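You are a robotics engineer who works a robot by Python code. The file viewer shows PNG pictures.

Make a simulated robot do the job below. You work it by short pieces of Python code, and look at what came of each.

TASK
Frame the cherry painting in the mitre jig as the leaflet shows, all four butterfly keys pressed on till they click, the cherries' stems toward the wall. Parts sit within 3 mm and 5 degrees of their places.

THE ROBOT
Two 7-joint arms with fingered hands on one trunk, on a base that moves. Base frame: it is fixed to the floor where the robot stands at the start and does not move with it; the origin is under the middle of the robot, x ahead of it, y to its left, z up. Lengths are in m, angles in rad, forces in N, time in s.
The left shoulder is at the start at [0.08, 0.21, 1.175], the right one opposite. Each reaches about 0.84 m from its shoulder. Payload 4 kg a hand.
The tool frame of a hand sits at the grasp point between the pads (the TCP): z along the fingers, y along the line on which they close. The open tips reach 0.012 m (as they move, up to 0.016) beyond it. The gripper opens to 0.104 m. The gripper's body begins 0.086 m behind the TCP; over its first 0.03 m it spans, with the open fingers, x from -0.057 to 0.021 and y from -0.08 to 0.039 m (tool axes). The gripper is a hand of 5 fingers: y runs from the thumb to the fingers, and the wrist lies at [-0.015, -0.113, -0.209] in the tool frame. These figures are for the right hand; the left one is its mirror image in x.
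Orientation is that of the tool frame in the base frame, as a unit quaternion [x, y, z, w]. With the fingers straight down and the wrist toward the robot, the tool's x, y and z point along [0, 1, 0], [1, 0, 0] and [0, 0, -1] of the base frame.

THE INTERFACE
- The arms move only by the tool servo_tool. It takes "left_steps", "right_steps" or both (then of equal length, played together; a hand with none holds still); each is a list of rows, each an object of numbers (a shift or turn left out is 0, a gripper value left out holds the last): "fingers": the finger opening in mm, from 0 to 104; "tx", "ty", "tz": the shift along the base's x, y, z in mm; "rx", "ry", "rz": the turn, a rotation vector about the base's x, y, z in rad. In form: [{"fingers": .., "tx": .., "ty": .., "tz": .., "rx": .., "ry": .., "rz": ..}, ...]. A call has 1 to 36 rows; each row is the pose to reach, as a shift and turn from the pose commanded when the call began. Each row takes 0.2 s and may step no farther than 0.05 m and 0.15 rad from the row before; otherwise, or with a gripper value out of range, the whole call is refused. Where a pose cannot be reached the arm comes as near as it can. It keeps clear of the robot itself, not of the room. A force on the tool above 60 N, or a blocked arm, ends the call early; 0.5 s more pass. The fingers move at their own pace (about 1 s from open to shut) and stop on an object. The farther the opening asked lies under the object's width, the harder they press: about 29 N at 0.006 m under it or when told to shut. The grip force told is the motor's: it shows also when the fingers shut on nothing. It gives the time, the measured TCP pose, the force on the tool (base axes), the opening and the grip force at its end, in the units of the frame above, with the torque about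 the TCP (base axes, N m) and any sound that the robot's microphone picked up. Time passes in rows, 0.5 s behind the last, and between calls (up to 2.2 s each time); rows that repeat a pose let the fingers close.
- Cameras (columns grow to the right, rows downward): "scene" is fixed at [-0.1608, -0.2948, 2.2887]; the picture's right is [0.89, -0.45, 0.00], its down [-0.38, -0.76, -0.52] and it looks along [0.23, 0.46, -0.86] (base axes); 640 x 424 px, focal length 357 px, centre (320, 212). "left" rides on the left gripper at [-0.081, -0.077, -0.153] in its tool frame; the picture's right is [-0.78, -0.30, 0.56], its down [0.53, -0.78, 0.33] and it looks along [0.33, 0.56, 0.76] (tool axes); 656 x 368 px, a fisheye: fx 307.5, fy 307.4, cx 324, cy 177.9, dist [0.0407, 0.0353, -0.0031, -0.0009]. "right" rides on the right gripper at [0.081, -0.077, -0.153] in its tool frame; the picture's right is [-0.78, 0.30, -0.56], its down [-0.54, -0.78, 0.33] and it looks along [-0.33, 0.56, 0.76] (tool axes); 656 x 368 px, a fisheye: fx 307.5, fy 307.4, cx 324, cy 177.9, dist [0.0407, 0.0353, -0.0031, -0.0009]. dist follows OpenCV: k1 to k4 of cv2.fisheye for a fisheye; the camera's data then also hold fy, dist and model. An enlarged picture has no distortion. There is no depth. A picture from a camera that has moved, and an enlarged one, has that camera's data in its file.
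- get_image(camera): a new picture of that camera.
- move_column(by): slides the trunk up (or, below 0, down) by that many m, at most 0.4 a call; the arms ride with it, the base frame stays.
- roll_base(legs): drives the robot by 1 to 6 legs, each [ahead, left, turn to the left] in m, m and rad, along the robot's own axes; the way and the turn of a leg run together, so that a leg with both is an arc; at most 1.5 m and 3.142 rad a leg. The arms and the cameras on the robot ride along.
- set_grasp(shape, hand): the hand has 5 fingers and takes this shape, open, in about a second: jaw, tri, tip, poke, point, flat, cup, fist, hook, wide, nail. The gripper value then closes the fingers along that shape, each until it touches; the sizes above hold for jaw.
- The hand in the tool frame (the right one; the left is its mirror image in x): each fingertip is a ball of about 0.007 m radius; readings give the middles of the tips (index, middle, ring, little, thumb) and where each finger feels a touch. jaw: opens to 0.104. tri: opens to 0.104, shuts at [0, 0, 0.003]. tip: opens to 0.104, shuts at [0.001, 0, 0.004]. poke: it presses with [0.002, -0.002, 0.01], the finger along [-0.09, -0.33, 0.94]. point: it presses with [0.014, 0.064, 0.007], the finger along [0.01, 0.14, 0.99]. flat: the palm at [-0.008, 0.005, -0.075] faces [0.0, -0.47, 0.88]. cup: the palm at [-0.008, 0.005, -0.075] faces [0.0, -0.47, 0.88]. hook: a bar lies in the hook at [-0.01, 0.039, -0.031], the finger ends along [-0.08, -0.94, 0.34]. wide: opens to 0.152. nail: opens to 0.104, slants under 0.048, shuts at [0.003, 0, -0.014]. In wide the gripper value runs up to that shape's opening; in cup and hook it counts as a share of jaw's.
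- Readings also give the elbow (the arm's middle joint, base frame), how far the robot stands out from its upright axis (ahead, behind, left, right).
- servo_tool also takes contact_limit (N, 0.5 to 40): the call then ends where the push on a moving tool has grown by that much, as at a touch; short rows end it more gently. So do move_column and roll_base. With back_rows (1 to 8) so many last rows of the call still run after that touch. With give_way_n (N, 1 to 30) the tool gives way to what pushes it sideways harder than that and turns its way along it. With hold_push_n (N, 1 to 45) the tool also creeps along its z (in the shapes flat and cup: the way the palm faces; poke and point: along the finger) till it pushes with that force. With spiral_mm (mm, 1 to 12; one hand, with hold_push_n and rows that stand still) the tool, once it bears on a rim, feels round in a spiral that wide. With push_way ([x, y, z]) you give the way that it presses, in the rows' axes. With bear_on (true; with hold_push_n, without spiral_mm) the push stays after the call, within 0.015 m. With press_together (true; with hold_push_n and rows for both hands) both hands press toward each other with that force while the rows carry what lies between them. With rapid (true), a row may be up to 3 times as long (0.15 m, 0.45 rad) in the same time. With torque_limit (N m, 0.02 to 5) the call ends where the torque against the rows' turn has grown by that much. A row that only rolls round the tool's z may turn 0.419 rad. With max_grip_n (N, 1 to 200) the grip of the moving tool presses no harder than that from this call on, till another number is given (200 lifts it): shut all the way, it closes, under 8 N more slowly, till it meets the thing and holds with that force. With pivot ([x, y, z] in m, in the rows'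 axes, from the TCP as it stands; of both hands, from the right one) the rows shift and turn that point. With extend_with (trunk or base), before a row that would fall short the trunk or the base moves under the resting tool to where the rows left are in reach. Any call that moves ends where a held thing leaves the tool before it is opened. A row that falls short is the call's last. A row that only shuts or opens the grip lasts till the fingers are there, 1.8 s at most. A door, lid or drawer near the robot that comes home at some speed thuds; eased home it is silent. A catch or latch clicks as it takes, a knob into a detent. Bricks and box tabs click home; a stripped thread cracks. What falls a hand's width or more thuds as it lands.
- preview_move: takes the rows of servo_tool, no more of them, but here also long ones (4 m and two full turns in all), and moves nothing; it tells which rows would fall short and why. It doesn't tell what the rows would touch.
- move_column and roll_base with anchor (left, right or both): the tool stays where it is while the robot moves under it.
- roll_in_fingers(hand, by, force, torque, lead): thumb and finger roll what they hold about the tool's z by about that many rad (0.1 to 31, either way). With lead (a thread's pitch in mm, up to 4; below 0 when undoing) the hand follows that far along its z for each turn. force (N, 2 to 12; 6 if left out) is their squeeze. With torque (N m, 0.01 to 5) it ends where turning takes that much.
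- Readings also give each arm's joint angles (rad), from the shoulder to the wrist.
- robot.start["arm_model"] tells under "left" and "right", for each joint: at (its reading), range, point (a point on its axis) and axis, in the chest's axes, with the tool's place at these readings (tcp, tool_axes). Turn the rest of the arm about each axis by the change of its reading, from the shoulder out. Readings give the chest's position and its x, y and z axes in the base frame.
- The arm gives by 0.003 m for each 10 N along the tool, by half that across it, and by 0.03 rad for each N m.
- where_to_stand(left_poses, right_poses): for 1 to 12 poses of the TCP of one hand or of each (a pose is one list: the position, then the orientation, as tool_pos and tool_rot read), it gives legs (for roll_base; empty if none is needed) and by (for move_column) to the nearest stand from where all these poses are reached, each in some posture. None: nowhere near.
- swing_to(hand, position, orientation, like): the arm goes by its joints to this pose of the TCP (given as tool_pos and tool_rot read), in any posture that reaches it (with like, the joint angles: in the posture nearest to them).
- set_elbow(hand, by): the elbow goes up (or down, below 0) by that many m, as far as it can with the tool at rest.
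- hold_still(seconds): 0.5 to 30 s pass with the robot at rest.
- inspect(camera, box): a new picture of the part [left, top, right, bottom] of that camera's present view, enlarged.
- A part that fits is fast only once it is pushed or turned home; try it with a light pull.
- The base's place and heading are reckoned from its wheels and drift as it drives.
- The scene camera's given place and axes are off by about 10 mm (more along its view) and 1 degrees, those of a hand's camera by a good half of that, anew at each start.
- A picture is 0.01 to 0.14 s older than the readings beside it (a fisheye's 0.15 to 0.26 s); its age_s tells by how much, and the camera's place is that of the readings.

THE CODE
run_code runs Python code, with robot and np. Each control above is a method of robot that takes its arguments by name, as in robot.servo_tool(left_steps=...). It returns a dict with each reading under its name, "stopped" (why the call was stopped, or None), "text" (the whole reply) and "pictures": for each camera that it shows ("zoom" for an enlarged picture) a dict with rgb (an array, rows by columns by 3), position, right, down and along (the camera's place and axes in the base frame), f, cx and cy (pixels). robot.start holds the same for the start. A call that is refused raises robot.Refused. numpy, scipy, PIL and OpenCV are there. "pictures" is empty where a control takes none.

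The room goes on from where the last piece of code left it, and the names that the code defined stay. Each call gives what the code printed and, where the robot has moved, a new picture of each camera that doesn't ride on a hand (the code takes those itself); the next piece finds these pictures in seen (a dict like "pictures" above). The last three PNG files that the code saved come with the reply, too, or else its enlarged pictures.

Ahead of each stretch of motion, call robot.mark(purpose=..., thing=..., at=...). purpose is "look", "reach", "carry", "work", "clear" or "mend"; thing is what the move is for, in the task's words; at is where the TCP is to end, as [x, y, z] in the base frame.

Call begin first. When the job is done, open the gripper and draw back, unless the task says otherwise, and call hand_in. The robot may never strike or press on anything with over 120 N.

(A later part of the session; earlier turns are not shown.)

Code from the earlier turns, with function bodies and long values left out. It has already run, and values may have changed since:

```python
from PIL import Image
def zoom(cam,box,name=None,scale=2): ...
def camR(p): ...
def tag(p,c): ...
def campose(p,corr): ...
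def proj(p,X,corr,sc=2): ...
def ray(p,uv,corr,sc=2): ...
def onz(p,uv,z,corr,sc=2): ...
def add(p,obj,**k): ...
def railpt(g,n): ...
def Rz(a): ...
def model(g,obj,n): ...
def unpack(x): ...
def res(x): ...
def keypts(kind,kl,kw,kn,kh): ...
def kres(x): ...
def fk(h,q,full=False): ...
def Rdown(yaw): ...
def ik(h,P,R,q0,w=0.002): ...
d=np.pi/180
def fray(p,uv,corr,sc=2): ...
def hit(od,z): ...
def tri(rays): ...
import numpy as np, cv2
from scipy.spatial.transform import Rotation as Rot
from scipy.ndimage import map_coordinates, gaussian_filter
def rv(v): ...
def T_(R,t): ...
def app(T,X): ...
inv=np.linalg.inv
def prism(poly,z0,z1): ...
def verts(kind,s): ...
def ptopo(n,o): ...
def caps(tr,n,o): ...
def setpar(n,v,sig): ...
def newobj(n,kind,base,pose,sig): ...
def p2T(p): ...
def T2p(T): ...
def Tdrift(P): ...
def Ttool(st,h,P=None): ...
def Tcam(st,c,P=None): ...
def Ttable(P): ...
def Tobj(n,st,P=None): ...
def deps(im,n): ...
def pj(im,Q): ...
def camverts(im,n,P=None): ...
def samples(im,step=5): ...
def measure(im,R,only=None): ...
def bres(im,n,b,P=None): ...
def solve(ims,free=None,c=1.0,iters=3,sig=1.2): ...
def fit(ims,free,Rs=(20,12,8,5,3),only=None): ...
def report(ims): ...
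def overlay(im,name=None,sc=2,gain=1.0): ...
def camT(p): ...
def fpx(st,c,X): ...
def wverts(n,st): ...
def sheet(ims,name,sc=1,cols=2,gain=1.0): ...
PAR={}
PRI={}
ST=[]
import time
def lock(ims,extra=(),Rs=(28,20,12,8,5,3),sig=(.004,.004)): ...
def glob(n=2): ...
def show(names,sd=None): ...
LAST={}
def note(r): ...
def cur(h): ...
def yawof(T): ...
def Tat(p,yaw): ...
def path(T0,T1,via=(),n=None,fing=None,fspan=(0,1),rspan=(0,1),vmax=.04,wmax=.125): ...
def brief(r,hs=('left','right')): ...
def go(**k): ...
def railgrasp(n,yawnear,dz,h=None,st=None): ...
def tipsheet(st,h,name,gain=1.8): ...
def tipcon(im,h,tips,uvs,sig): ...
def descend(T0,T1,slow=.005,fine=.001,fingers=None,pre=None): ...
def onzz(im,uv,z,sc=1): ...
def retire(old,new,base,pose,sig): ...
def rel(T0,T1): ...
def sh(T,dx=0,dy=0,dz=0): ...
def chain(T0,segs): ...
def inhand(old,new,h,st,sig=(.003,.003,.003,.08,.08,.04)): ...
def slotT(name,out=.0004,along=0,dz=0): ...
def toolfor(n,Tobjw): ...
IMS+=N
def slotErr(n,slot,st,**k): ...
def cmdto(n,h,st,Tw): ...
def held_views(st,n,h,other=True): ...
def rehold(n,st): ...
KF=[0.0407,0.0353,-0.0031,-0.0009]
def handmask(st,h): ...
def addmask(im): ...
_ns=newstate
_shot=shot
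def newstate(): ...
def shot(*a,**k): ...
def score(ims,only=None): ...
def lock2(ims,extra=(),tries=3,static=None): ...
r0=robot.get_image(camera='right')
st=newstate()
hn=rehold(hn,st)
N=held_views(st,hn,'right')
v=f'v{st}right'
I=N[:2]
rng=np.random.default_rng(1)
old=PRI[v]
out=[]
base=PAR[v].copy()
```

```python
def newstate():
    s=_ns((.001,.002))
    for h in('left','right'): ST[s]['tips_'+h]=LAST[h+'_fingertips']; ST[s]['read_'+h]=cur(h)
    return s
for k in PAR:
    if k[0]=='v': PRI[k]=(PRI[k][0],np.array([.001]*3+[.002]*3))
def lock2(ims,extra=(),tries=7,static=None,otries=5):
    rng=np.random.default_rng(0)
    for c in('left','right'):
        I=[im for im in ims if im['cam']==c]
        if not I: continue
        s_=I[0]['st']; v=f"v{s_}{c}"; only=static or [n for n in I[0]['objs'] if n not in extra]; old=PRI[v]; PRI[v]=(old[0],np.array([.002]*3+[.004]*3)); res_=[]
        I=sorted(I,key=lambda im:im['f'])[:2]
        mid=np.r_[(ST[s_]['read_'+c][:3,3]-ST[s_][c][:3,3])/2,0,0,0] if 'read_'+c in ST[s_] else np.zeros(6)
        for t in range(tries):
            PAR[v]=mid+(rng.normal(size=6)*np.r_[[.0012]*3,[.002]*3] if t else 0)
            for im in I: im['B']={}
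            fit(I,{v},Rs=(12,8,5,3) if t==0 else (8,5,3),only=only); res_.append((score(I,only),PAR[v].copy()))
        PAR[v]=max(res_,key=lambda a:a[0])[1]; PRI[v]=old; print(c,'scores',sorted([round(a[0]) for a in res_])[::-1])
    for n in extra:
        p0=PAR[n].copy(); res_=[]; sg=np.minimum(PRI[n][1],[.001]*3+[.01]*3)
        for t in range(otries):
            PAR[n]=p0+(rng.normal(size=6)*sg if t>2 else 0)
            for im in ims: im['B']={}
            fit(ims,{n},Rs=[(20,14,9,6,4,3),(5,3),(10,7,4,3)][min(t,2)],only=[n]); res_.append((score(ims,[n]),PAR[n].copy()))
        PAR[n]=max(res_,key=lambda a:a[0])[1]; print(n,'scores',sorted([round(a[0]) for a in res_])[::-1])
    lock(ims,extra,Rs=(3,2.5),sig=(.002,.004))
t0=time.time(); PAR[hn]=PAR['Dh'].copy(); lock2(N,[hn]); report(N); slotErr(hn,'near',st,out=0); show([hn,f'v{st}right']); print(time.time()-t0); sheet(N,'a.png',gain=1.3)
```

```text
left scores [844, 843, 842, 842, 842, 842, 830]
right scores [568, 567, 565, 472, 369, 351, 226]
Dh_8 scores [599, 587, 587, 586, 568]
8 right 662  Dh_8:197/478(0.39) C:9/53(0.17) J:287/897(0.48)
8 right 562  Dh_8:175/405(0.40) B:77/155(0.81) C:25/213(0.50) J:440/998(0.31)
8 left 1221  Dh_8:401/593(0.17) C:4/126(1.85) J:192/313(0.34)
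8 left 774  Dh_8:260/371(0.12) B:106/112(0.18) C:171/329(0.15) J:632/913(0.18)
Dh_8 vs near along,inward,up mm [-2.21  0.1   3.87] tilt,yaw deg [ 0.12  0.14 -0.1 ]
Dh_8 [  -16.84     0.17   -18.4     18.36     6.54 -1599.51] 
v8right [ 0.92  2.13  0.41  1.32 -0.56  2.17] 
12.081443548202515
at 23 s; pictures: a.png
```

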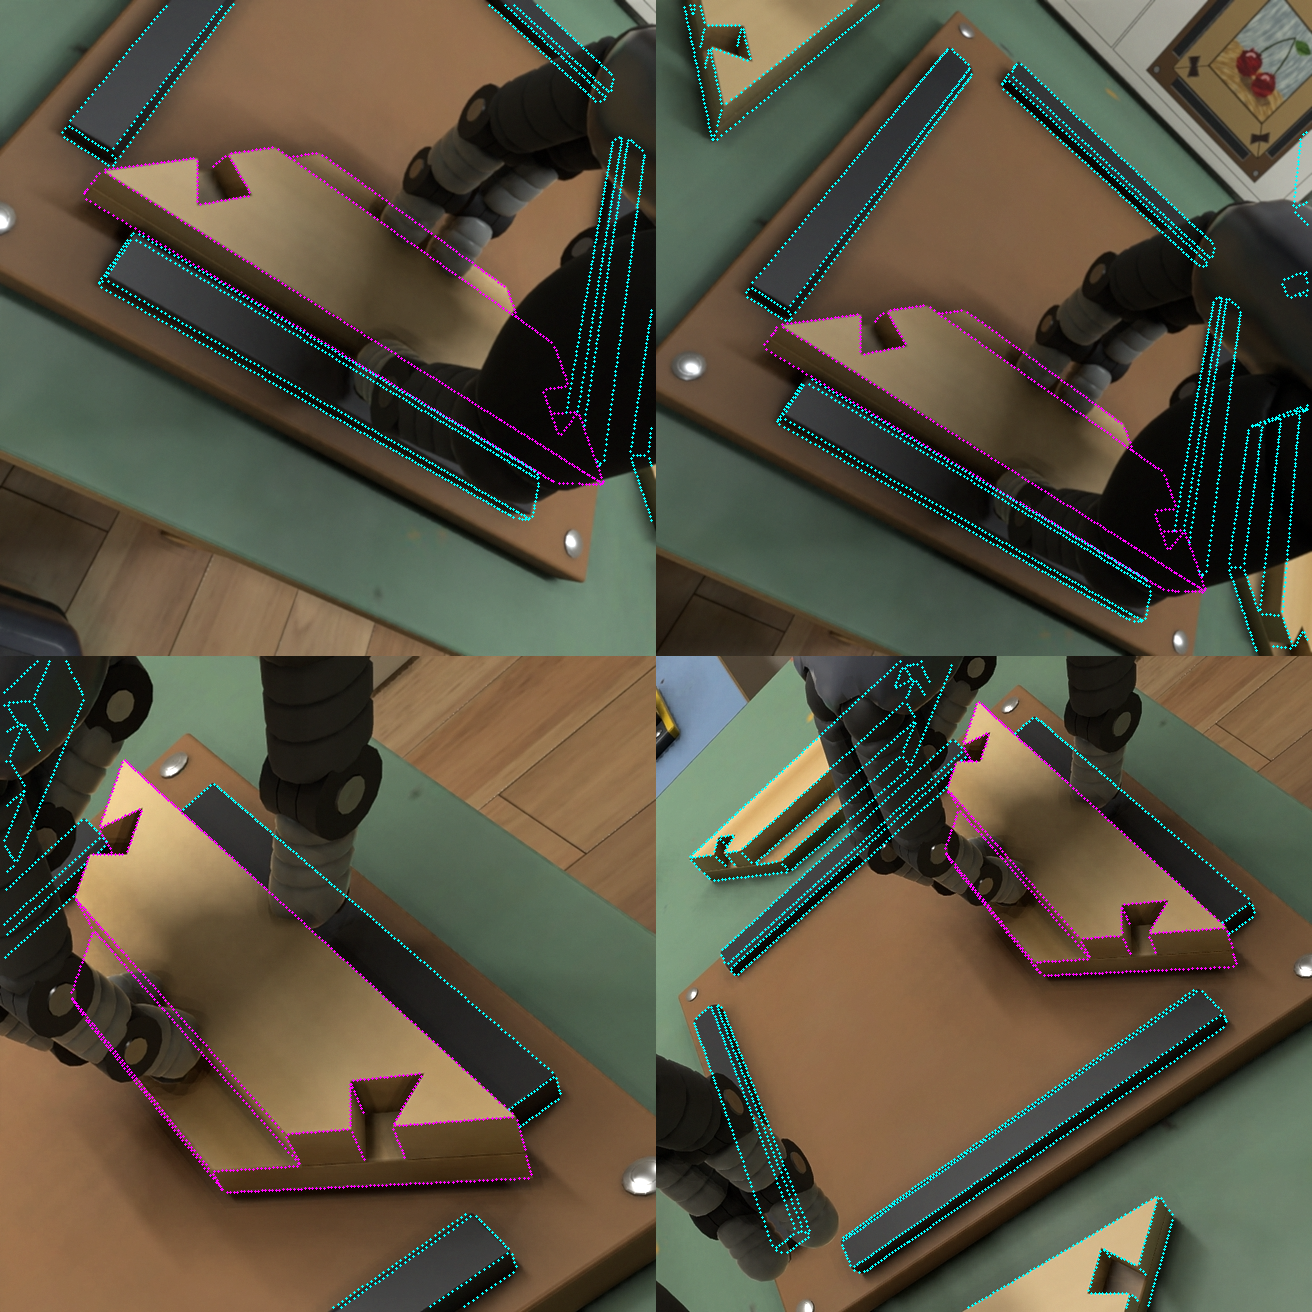

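```python
src3=r'''
from scipy.ndimage import gaussian_filter1d
def coarse(ims,par,objs,sig,nsamp=30000,top=4,Rmax=40):
    """random + refined search over one parameter block on linearised edge profiles"""
    sig=np.array(sig,float); PF=[];JJ=[]; o=np.arange(-Rmax,Rmax+.01,.5)
    for im in ims:
        if 'g' not in im: measure(im,3); im['B']={}
        for n,s in samples(im,7).items():
            if n not in objs: continue
            u,tg=s['u'],s['tg']; nr=np.c_[-tg[:,1],tg[:,0]]; X=u[:,None,:]+o[None,:,None]*nr[:,None,:]; gn=0;gt=0
            co=[X[...,1]-.5,X[...,0]-.5]
            for gx,gy in im['g']:
                a=map_coordinates(gx,co,order=1,mode='nearest'); b=map_coordinates(gy,co,order=1,mode='nearest')
                gn=gn+(a*nr[:,:1]+b*nr[:,1:])**2; gt=gt+(a*tg[:,:1]+b*tg[:,1:])**2
            gn=np.sqrt(gn);gt=np.sqrt(gt); pk=np.zeros_like(gn); pk[:,1:-1]=(gn[:,1:-1]>=gn[:,:-2])&(gn[:,1:-1]>gn[:,2:])
            pf=pk*(gt<.35*gn)*(gn>3)*np.minimum(gn/12,1)
            if im.get('mask') is not None:
                m=im['mask']; uu=np.clip(X.astype(int),0,[m.shape[1]-1,m.shape[0]-1]); pf*=~m[uu[...,1],uu[...,0]]
            b=dict(I=s['I'],t=s['t'],uv=u,nr=nr); r=bres(im,n,b); J=[]
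            for k in range(6):
                PAR[par][k]+=1e-6; J.append((bres(im,n,b)-r)/1e-6); PAR[par][k]-=1e-6
            PF.append(pf); JJ.append(np.array(J).T)
    PF=np.concatenate(PF); JJ=np.concatenate(JJ); keep=PF.sum(1)>0; PF,JJ=PF[keep],JJ[keep]
    rng=np.random.default_rng(0)
    if len(PF)>900: k=rng.choice(len(PF),900,replace=False); PF,JJ=PF[k],JJ[k]
    ii=np.arange(len(PF))[None]
    def sc(D,P): return np.concatenate([P[ii,np.clip(np.rint((D[i:i+4000]@JJ.T+Rmax)*2).astype(int),0,len(o)-1)].sum(1) for i in range(0,len(D),4000)])
    P=gaussian_filter1d(PF,3.5,axis=1); D=rng.normal(size=(nsamp,6))*sig; s=sc(D,P); C=D[np.argsort(-s)[:40]]
    for bl,st_ in((3,.3),(2.5,.2),(2,.12),(1.5,.07),(1.5,.04)):
        P=gaussian_filter1d(PF,bl,axis=1); D=C[:,None,:]+rng.normal(size=(len(C),150,6))*sig*st_; D[:,0]=C
        s=sc(D.reshape(-1,6),P).reshape(len(C),-1); C=D[np.arange(len(C)),s.argmax(1)]; s=s.max(1)
    out=[]
    for i in np.argsort(-s):
        if all(np.sqrt(np.mean((JJ@(C[i]-c))**2))>1.0 for c in out): out.append(C[i])
        if len(out)==top: break
    return [PAR[par]+c for c in out]
def bestof(ims,par,objs,sig,verbose=True):
    res_=[]
    for c in coarse(ims,par,objs,sig):
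        PAR[par]=c.copy()
        for im in ims: im['B']={}
        fit(ims,{par},Rs=(4,3,2.5),only=objs); res_.append((score(ims,objs),PAR[par].copy()))
    PAR[par]=max(res_,key=lambda a:a[0])[1]
    if verbose: print(par,'scores',[round(a[0]) for a in res_])
def lock2(ims,extra=(),static=None,osig=None):
    for c in('left','right'):
        I=[im for im in ims if im['cam']==c]
        if not I: continue
        s_=I[0]['st']; v=f"v{s_}{c}"; only=static or [n for n in I[0]['objs'] if n not in extra]; old=PRI[v]; PRI[v]=(old[0],np.array([.002]*3+[.004]*3))
        PAR[v]=np.r_[(ST[s_]['read_'+c][:3,3]-ST[s_][c][:3,3])/2,0,0,0] if 'read_'+c in ST[s_] else np.zeros(6)
        bestof(sorted(I,key=lambda im:im['f'])[:3],v,only,[.0012]*3+[.002]*3); PRI[v]=old
    for n in extra: bestof(ims,n,[n],np.minimum(PRI[n][1],osig or [.0015]*3+[.015]*3))
    lock(ims,extra,Rs=(3,2.5),sig=(.002,.004))
'''
open('coarse.py','w').write(src3); exec(src3)
t0=time.time(); PAR[hn]=PAR['Dh'].copy(); lock2(N,[hn]); report(N); slotErr(hn,'near',st,out=0); show([hn,f'v{st}right']); print(time.time()-t0); sheet(N,'a.png',gain=1.3)
```

```text
v8left scores [843]
v8right scores [689]
Dh_8 scores [799]
8 right 662  Dh_8:177/376(0.17) C:9/59(0.15) J:294/887(0.42)
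8 right 562  Dh_8:155/320(0.17) B:134/153(0.16) C:45/215(0.23) J:439/993(0.23)
8 left 1221  Dh_8:429/594(0.16) C:3/125(1.97) J:192/315(0.34)
8 left 774  Dh_8:258/371(0.11) B:106/112(0.08) C:172/329(0.12) J:634/914(0.20)
Dh_8 vs near along,inward,up mm [-1.68 -0.13  3.07] tilt,yaw deg [ 0.39 -0.01 -0.03]
Dh_8 [  -15.7     -0.29   -20.12    14.4      1.84 -1597.69] 
v8right [-0.49  2.07  1.31  2.36 -0.58  1.54] 
5.2468626499176025
at 23 s; pictures: a.png
```

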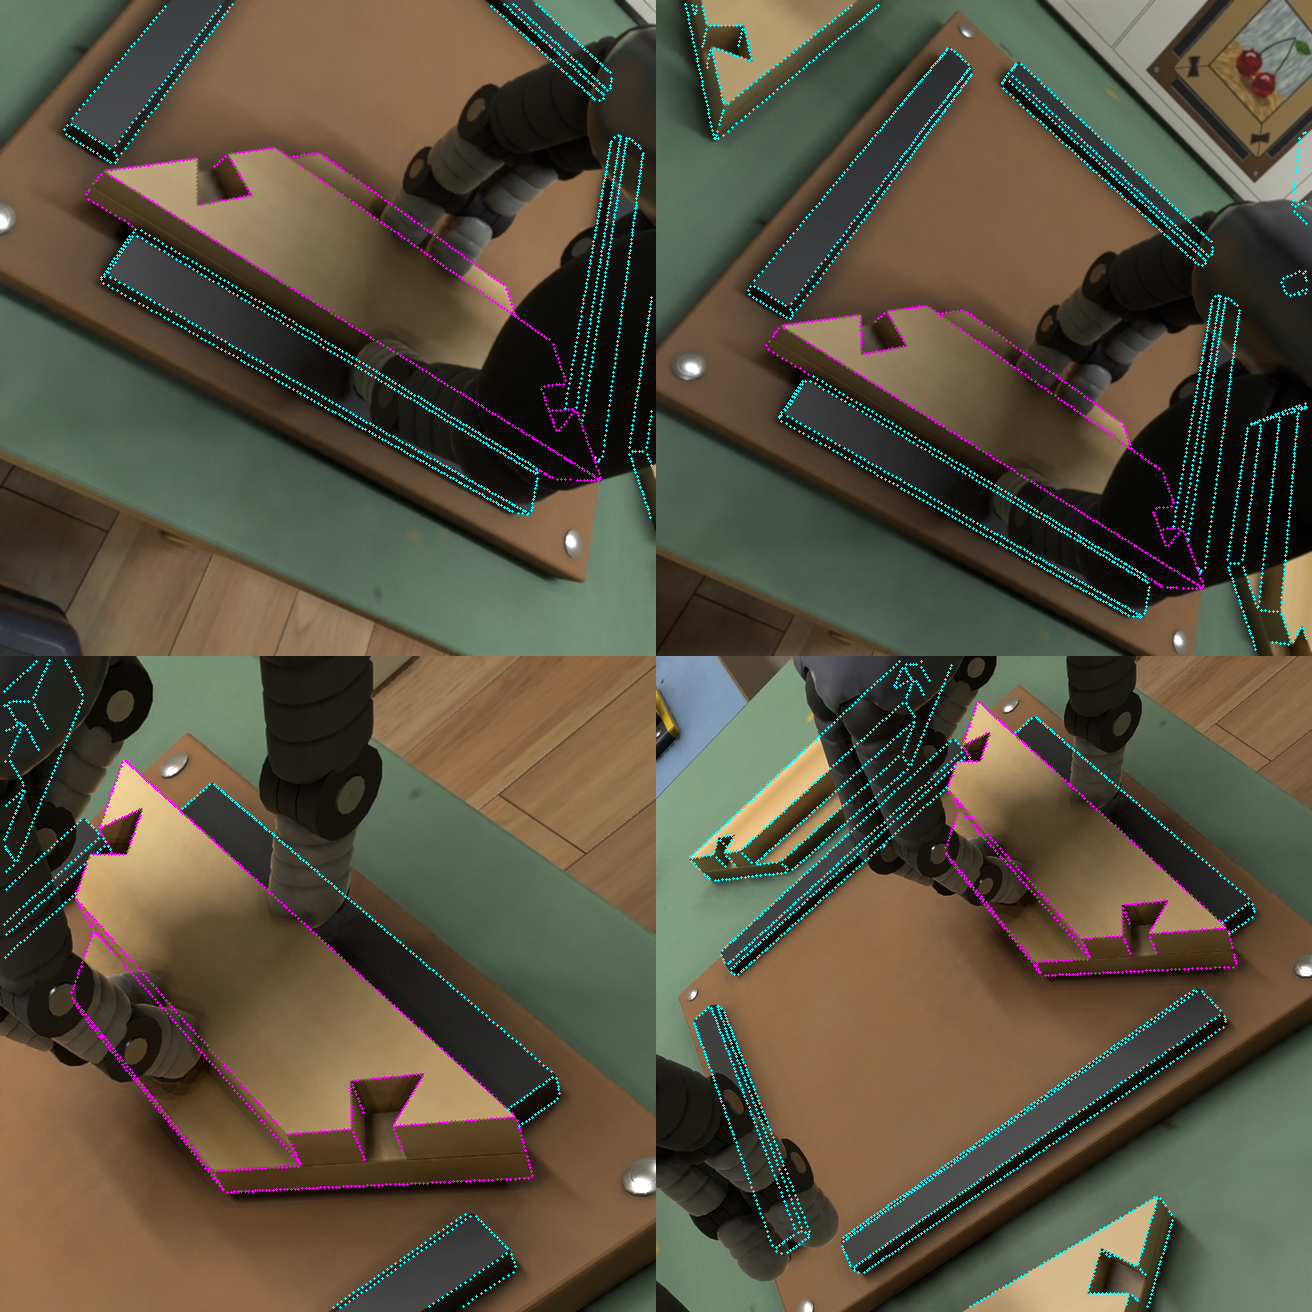

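```python
def meas_held(h,slot,other=True,name='a.png'):
    global st,hn,N
    st=newstate(); hn=rehold(hn,st); N=held_views(st,hn,h,other); lock2(N,[hn]); e=slotErr(hn,slot,st,out=0); show([hn,f'v{st}{h}'])
    print('true',Ttool(st,h)[:3,3],'cam',ST[st][h][:3,3],'read',cur(h)[:3,3]); sheet(N,name,gain=1.3); return e
r=note(robot.hold_still(seconds=.5)); brief(r,['right']); e=meas_held('right','near')
```

```text
t 23.4 stopped: None
  right pos [0.6549 0.1755 0.8355] yaw -0.65 tilt [ 0.007 -0.016] F [0.3, 0.2, -0.8] M [-0.02, 0.0, 0.0] grip 0.0272 12.1 q [-1.546, 0.134, 0.757, 1.778, -0.55, -1.396, 0.731]
  > left_mean force: [0.07, -0.13, -0.01]
  > right_mean force: [-0.12, 0.14, -0.86]
  > right_fingertips: [[0.0078, 0.0198, 0.004], [-0.009, 0.0201, 0.0043], [-0.0249, -0.0041, -0.0654], [-0.0375, -0.0051, -0.0713], [0.0005, -0.021, 0.0027]]
  > right_touch: [[0.009, 0.0147, 0.0043], [-0.0092, 0.0148, 0.0047], -, -, [-0.0004, -0.0148, 0.0023]]
v9left scores [834]
v9right scores [673, 664]
Dh_9 scores [808]
Dh_9 vs near along,inward,up mm [-1.33  0.02  1.94] tilt,yaw deg [ 0.29 -0.07 -0.04]
Dh_9 [  -15.84    -0.26   -19.85    13.93     3.47 -1597.65] 
v9right [-0.16  1.6  -0.14  2.2  -0.07  1.01] 
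true [0.6548 0.1754 0.836 ] cam [0.6549 0.1738 0.8361] read [0.6549 0.1755 0.8355]
at 23 s; pictures: scene, a.png
```

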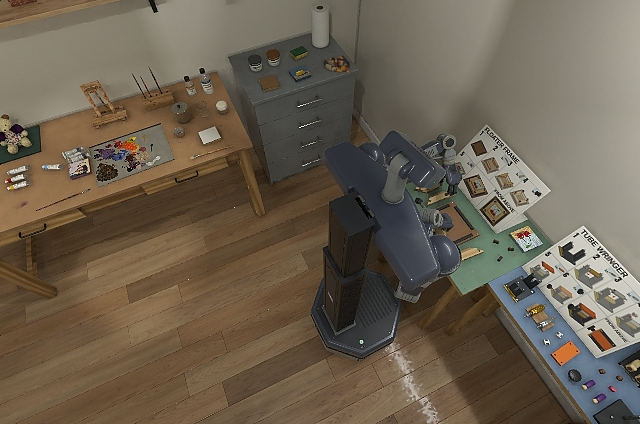

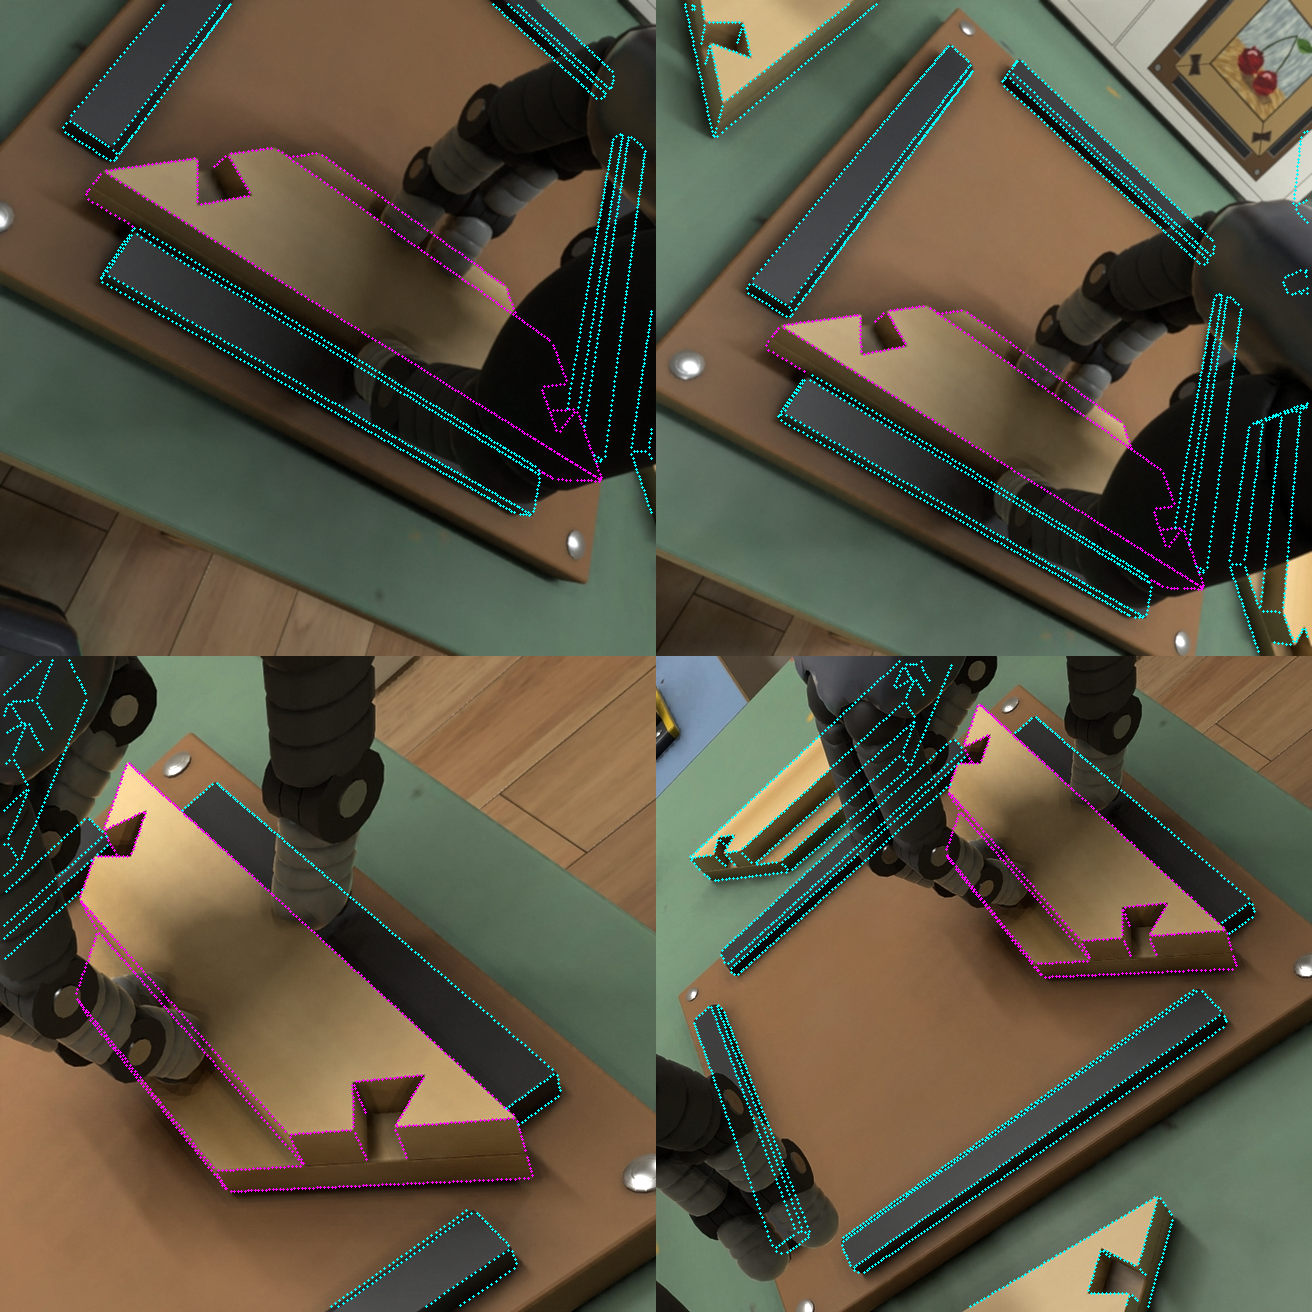

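```python
for k in('v2left','v2right','v4right','v6right','v3right'): PRI[k]=(PRI[k][0],np.array([.003]*3+[.008]*3))
IMS+=N
def settle(): note(robot.hold_still(seconds=.5))
T0,T1=cmdto(hn,'right',st,slotT('near',out=.0003,dz=0))
rows=[rel(T0,sh(T1,dz=z)) for z in(.0012,.0006,0,-.0003)]
r=go(right_steps=rows,contact_limit=4); settle(); print(LAST['right_mean force']); e=meas_held('right','near')
```

```text
t 24.6 stopped: None
  right pos [0.6532 0.1725 0.8333] yaw -0.65 tilt [-0.001 -0.013] F [0.6, 0.3, -0.2] M [0.02, 0.01, 0.0] grip 0.0272 12.3 q [-1.543, 0.124, 0.759, 1.782, -0.534, -1.395, 0.73]
  > right_fingertips: [[0.0078, 0.0198, 0.004], [-0.009, 0.0201, 0.0043], [-0.0249, -0.0041, -0.0654], [-0.0375, -0.0051, -0.0713], [0.0005, -0.021, 0.0027]]
  > right_touch: [[0.0084, 0.0147, 0.0039], [-0.0092, 0.0156, 0.0037], -, -, [0.0002, -0.0146, 0.0019]]
  > right joints allow a turn about the tool's z of: [2.793, -2.269]
[0.68, 0.22, 0.1]
v10left scores [856]
v10right scores [662, 560]
Dh_10 scores [781, 781]
Dh_10 vs near along,inward,up mm [ 1.22 -0.64 -0.2 ] tilt,yaw deg [0.04 0.   0.  ]
Dh_10 [  -15.77    -0.29   -19.86    11.82    -0.74 -1597.17] 
v10right [-0.1   0.84  1.23  0.82  0.56  0.48] 
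true [0.6541 0.1729 0.8337] cam [0.6542 0.172  0.8325] read [0.6532 0.1725 0.8333]
at 25 s; pictures: scene, a.png
```

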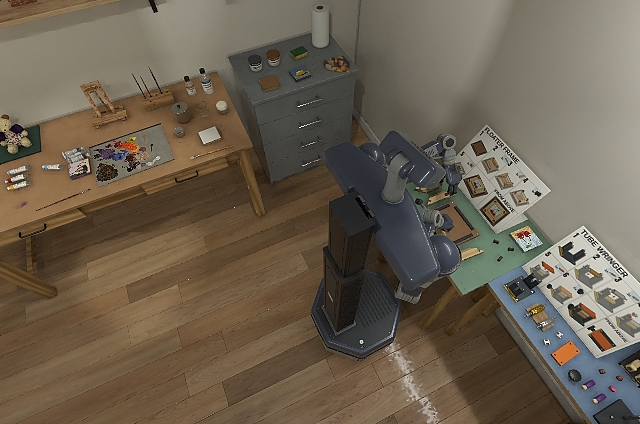

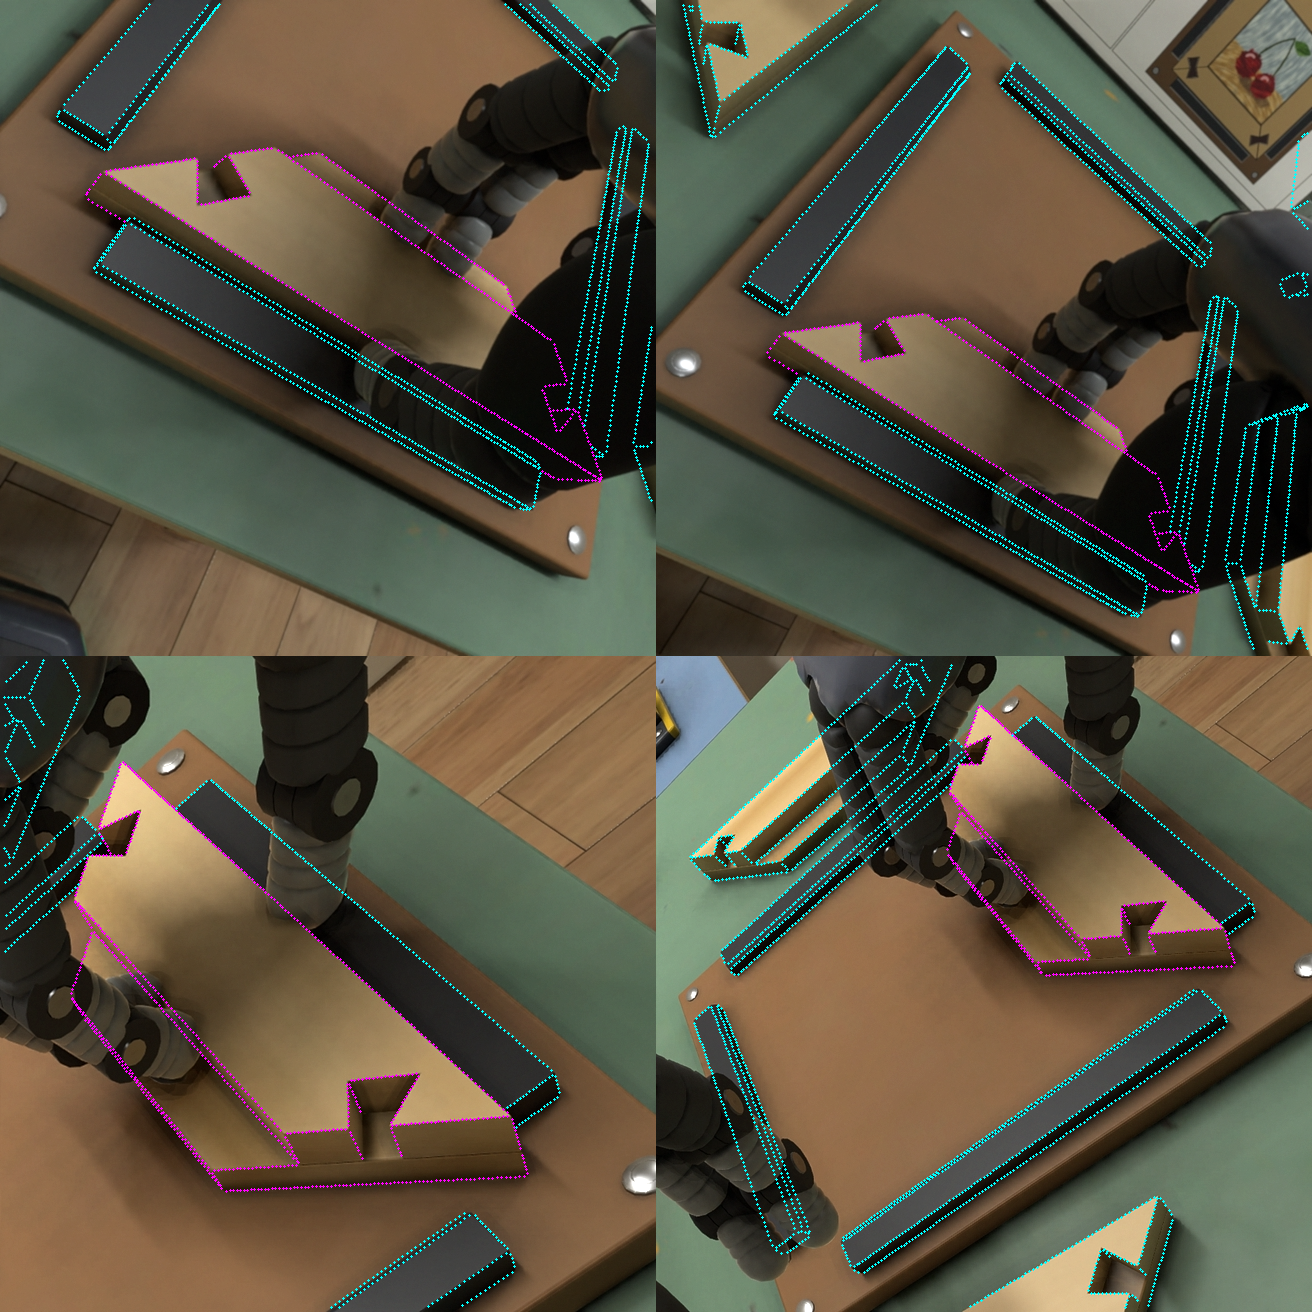

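```python
T0,T1=cmdto(hn,'right',st,slotT('near',out=.0004,dz=-.0001)); dp=(T1[:3,3]-T0[:3,3])*1000; print(dp)
r=go(right_steps=[dict(tx=float(dp[0]*s),ty=float(dp[1]*s),tz=float(dp[2]*s)) for s in(.5,1)]); settle(); print(LAST['right_mean force']); e=meas_held('right','near')
```

```text
[0.2986 1.2121 0.0864]
t 25.6 stopped: None
  right pos [0.6559 0.1733 0.8322] yaw -0.65 tilt [-0.001 -0.013] F [0.3, -0.1, -0.1] M [0.03, 0.01, -0.03] grip 0.0272 12.4 q [-1.539, 0.131, 0.759, 1.777, -0.538, -1.395, 0.726]
  > right_fingertips: [[0.0078, 0.0198, 0.004], [-0.009, 0.0201, 0.0043], [-0.0249, -0.0041, -0.0654], [-0.0375, -0.0051, -0.0713], [0.0005, -0.021, 0.0027]]
  > right_touch: [[0.01, 0.0158, 0.004], [-0.0089, 0.0159, 0.0038], -, -, [-0.0002, -0.0145, 0.0013]]
  > right joints allow a turn about the tool's z of: [2.793, -2.269]
[0.04, -0.46, -0.62]
v11left scores [844]
v11right scores [746]
Dh_11 scores [791]
Dh_11 vs near along,inward,up mm [-0.18 -0.38 -0.02] tilt,yaw deg [-0.12 -0.01 -0.03]
Dh_11 [  -15.97    -0.28   -19.74    12.41     1.52 -1597.41] 
v11right [-0.48  0.29  0.24  0.76 -1.66  0.99] 
true [0.6546 0.1743 0.8338] cam [0.6551 0.174  0.8335] read [0.6558 0.1736 0.8323]
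at 26 s; pictures: scene, a.png
```

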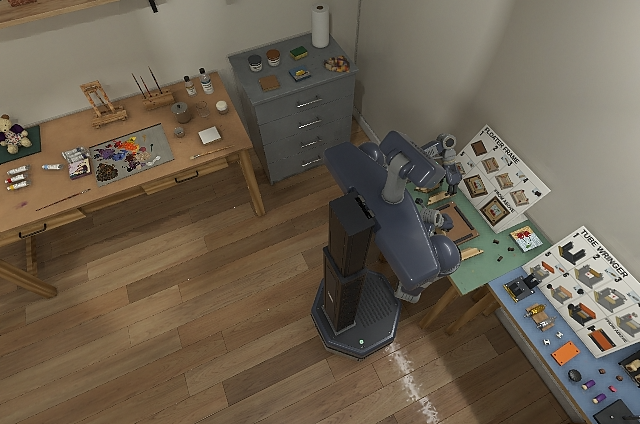

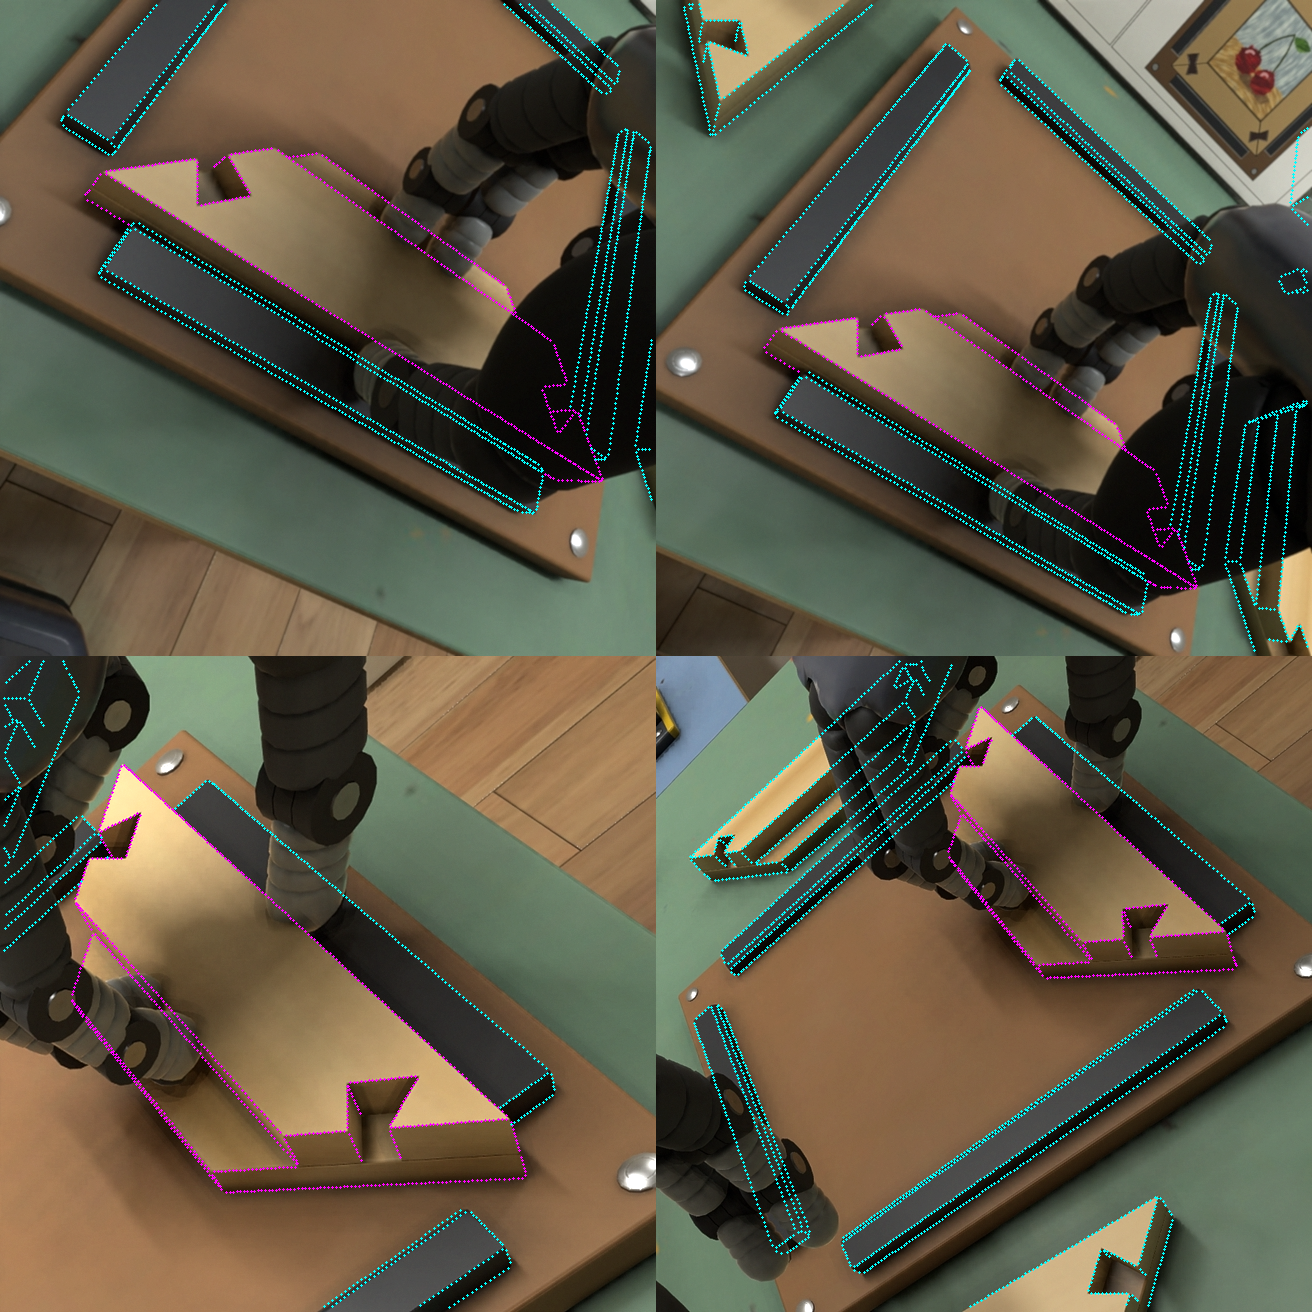

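```python
IMS+=N
def putdown(hn,new,st):
    p_=T2p(inv(Tobj('J',st))@Tobj(hn,st)); p_[2:5]=0; retire(hn,new,'jig',p_,[.002,.002,1e-5,1e-5,1e-5,.03])
putdown(hn,'Near',st)
T0=Ttool(st,'right'); T1=sh(railgrasp('C',85*d,.08),dy=-.025)
robot.mark(purpose='clear',thing='front rail',at=list(map(float,T1[:3,3])))
rows=[dict(fingers=39.),dict(fingers=39.,tz=1.5)]+path(T0,T1,via=[T0[:3,3]+[0,0,.10],T1[:3,3]+[0,.04,.02]],n=17,rspan=(.15,1))
print(robot.preview_move(right_steps=rows)['text'][:100]); print([(round(q['ty'],1),round(q['tz']),round(q['rz'],2)) for q in rows[2:9]])
r=go(right_steps=rows[:1]); r=go(right_steps=rows[1:]); settle(); print(r['right_elbow'],r['chest position'])
st=newstate()
Image.fromarray(np.vstack([ST[st]['pic_left']['rgb'],ST[st]['pic_right']['rgb']])).resize((1312,1472),Image.LANCZOS).save('b.png')
N=[shot(st,'right','C'),shot(st,'right','J'),shot(st,'right',box=[330,0,656,200]),shot(st,'left','Near'),shot(st,'left','J'),shot(st,'left','B')]
lock2(N,['Near']); report(N); slotErr('Near','near',st,out=0); sheet(N,'a.png',cols=3,gain=1.3)
```

```text
every row is in reach
right fingertips at the last pose, as now bent (base frame): [[0.694, 0.005, 0
[(-0.4, 8, 0.0), (-2.0, 18, 0.0), (-5.8, 30, 0.03), (-12.8, 42, 0.11), (-23.4, 52, 0.2), (-37.0, 60, 0.3), (-52.4, 65, 0.41)]
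t 27.6 stopped: None
  right pos [0.6566 0.1757 0.8336] yaw -0.65 tilt [-0.001 -0.013] F [-0.1, -0.1, -0.5] M [0.01, 0.02, 0.0] grip 0.039 0.0 q [-1.538, 0.136, 0.759, 1.773, -0.539, -1.391, 0.724]
  > left_mean force: [0.05, 0.08, -0.03]
  > right_mean force: [-0.19, 0.07, -0.04]
  > right_fingertips: [[0.0085, 0.0254, 0.0038], [-0.0089, 0.0264, 0.0047], [-0.0242, -0.0069, -0.056], [-0.0356, -0.0084, -0.0622], [0.0001, -0.0268, 0.0025]]
  > right joints allow a turn about the tool's z of: [2.793, -2.269]
t 31.9 stopped: None
  right pos [ 0.7017 -0.0171  0.8807] yaw 84.61 tilt [ 0.002 -0.   ] F [-1.0, -0.5, 0.3] M [0.0, 0.03, 0.02] grip 0.0392 0.0 q [0.031, 0.412, 0.23, 1.585, 0.613, -2.011, -1.464]
  > right_fingertips: [[0.0085, 0.0254, 0.0038], [-0.0089, 0.0264, 0.0047], [-0.0242, -0.0069, -0.056], [-0.0358, -0.0078, -0.0628], [0.0001, -0.0268, 0.0025]]
  > right joints allow a turn about the tool's z of: [2.793, 0.0]
[0.447, -0.0525, 0.9499] [0.2696, 0.1584, 1.2348]
v12left scores [1814]
v12right scores [1387]
Near scores [823]
12 right 940  C:440/526(0.10) J:124/279(0.45)
12 right 880  Near:295/319(0.34) A:237/291(0.27) B:219/228(0.27) C:123/124(0.10) J:706/1075(0.30)
12 right 367  A:90/128(0.39) B:78/92(0.35) C:24/48(0.25) J:109/242(0.43)
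12 left 1343  Near:610/649(0.24) C:32/34(0.39) J:226/254(0.33)
12 left 773  Near:325/368(0.16) B:106/111(0.14) C:310/329(0.09) J:749/918(0.20)
12 left 998  A:131/134(0.12) B:510/646(0.20) J:254/420(0.29)
Near vs near along,inward,up mm [-0.06 -0.41 -0.01] tilt,yaw deg [-0.   0.   0.1]
at 32 s; pictures: scene, b.png, a.png
```

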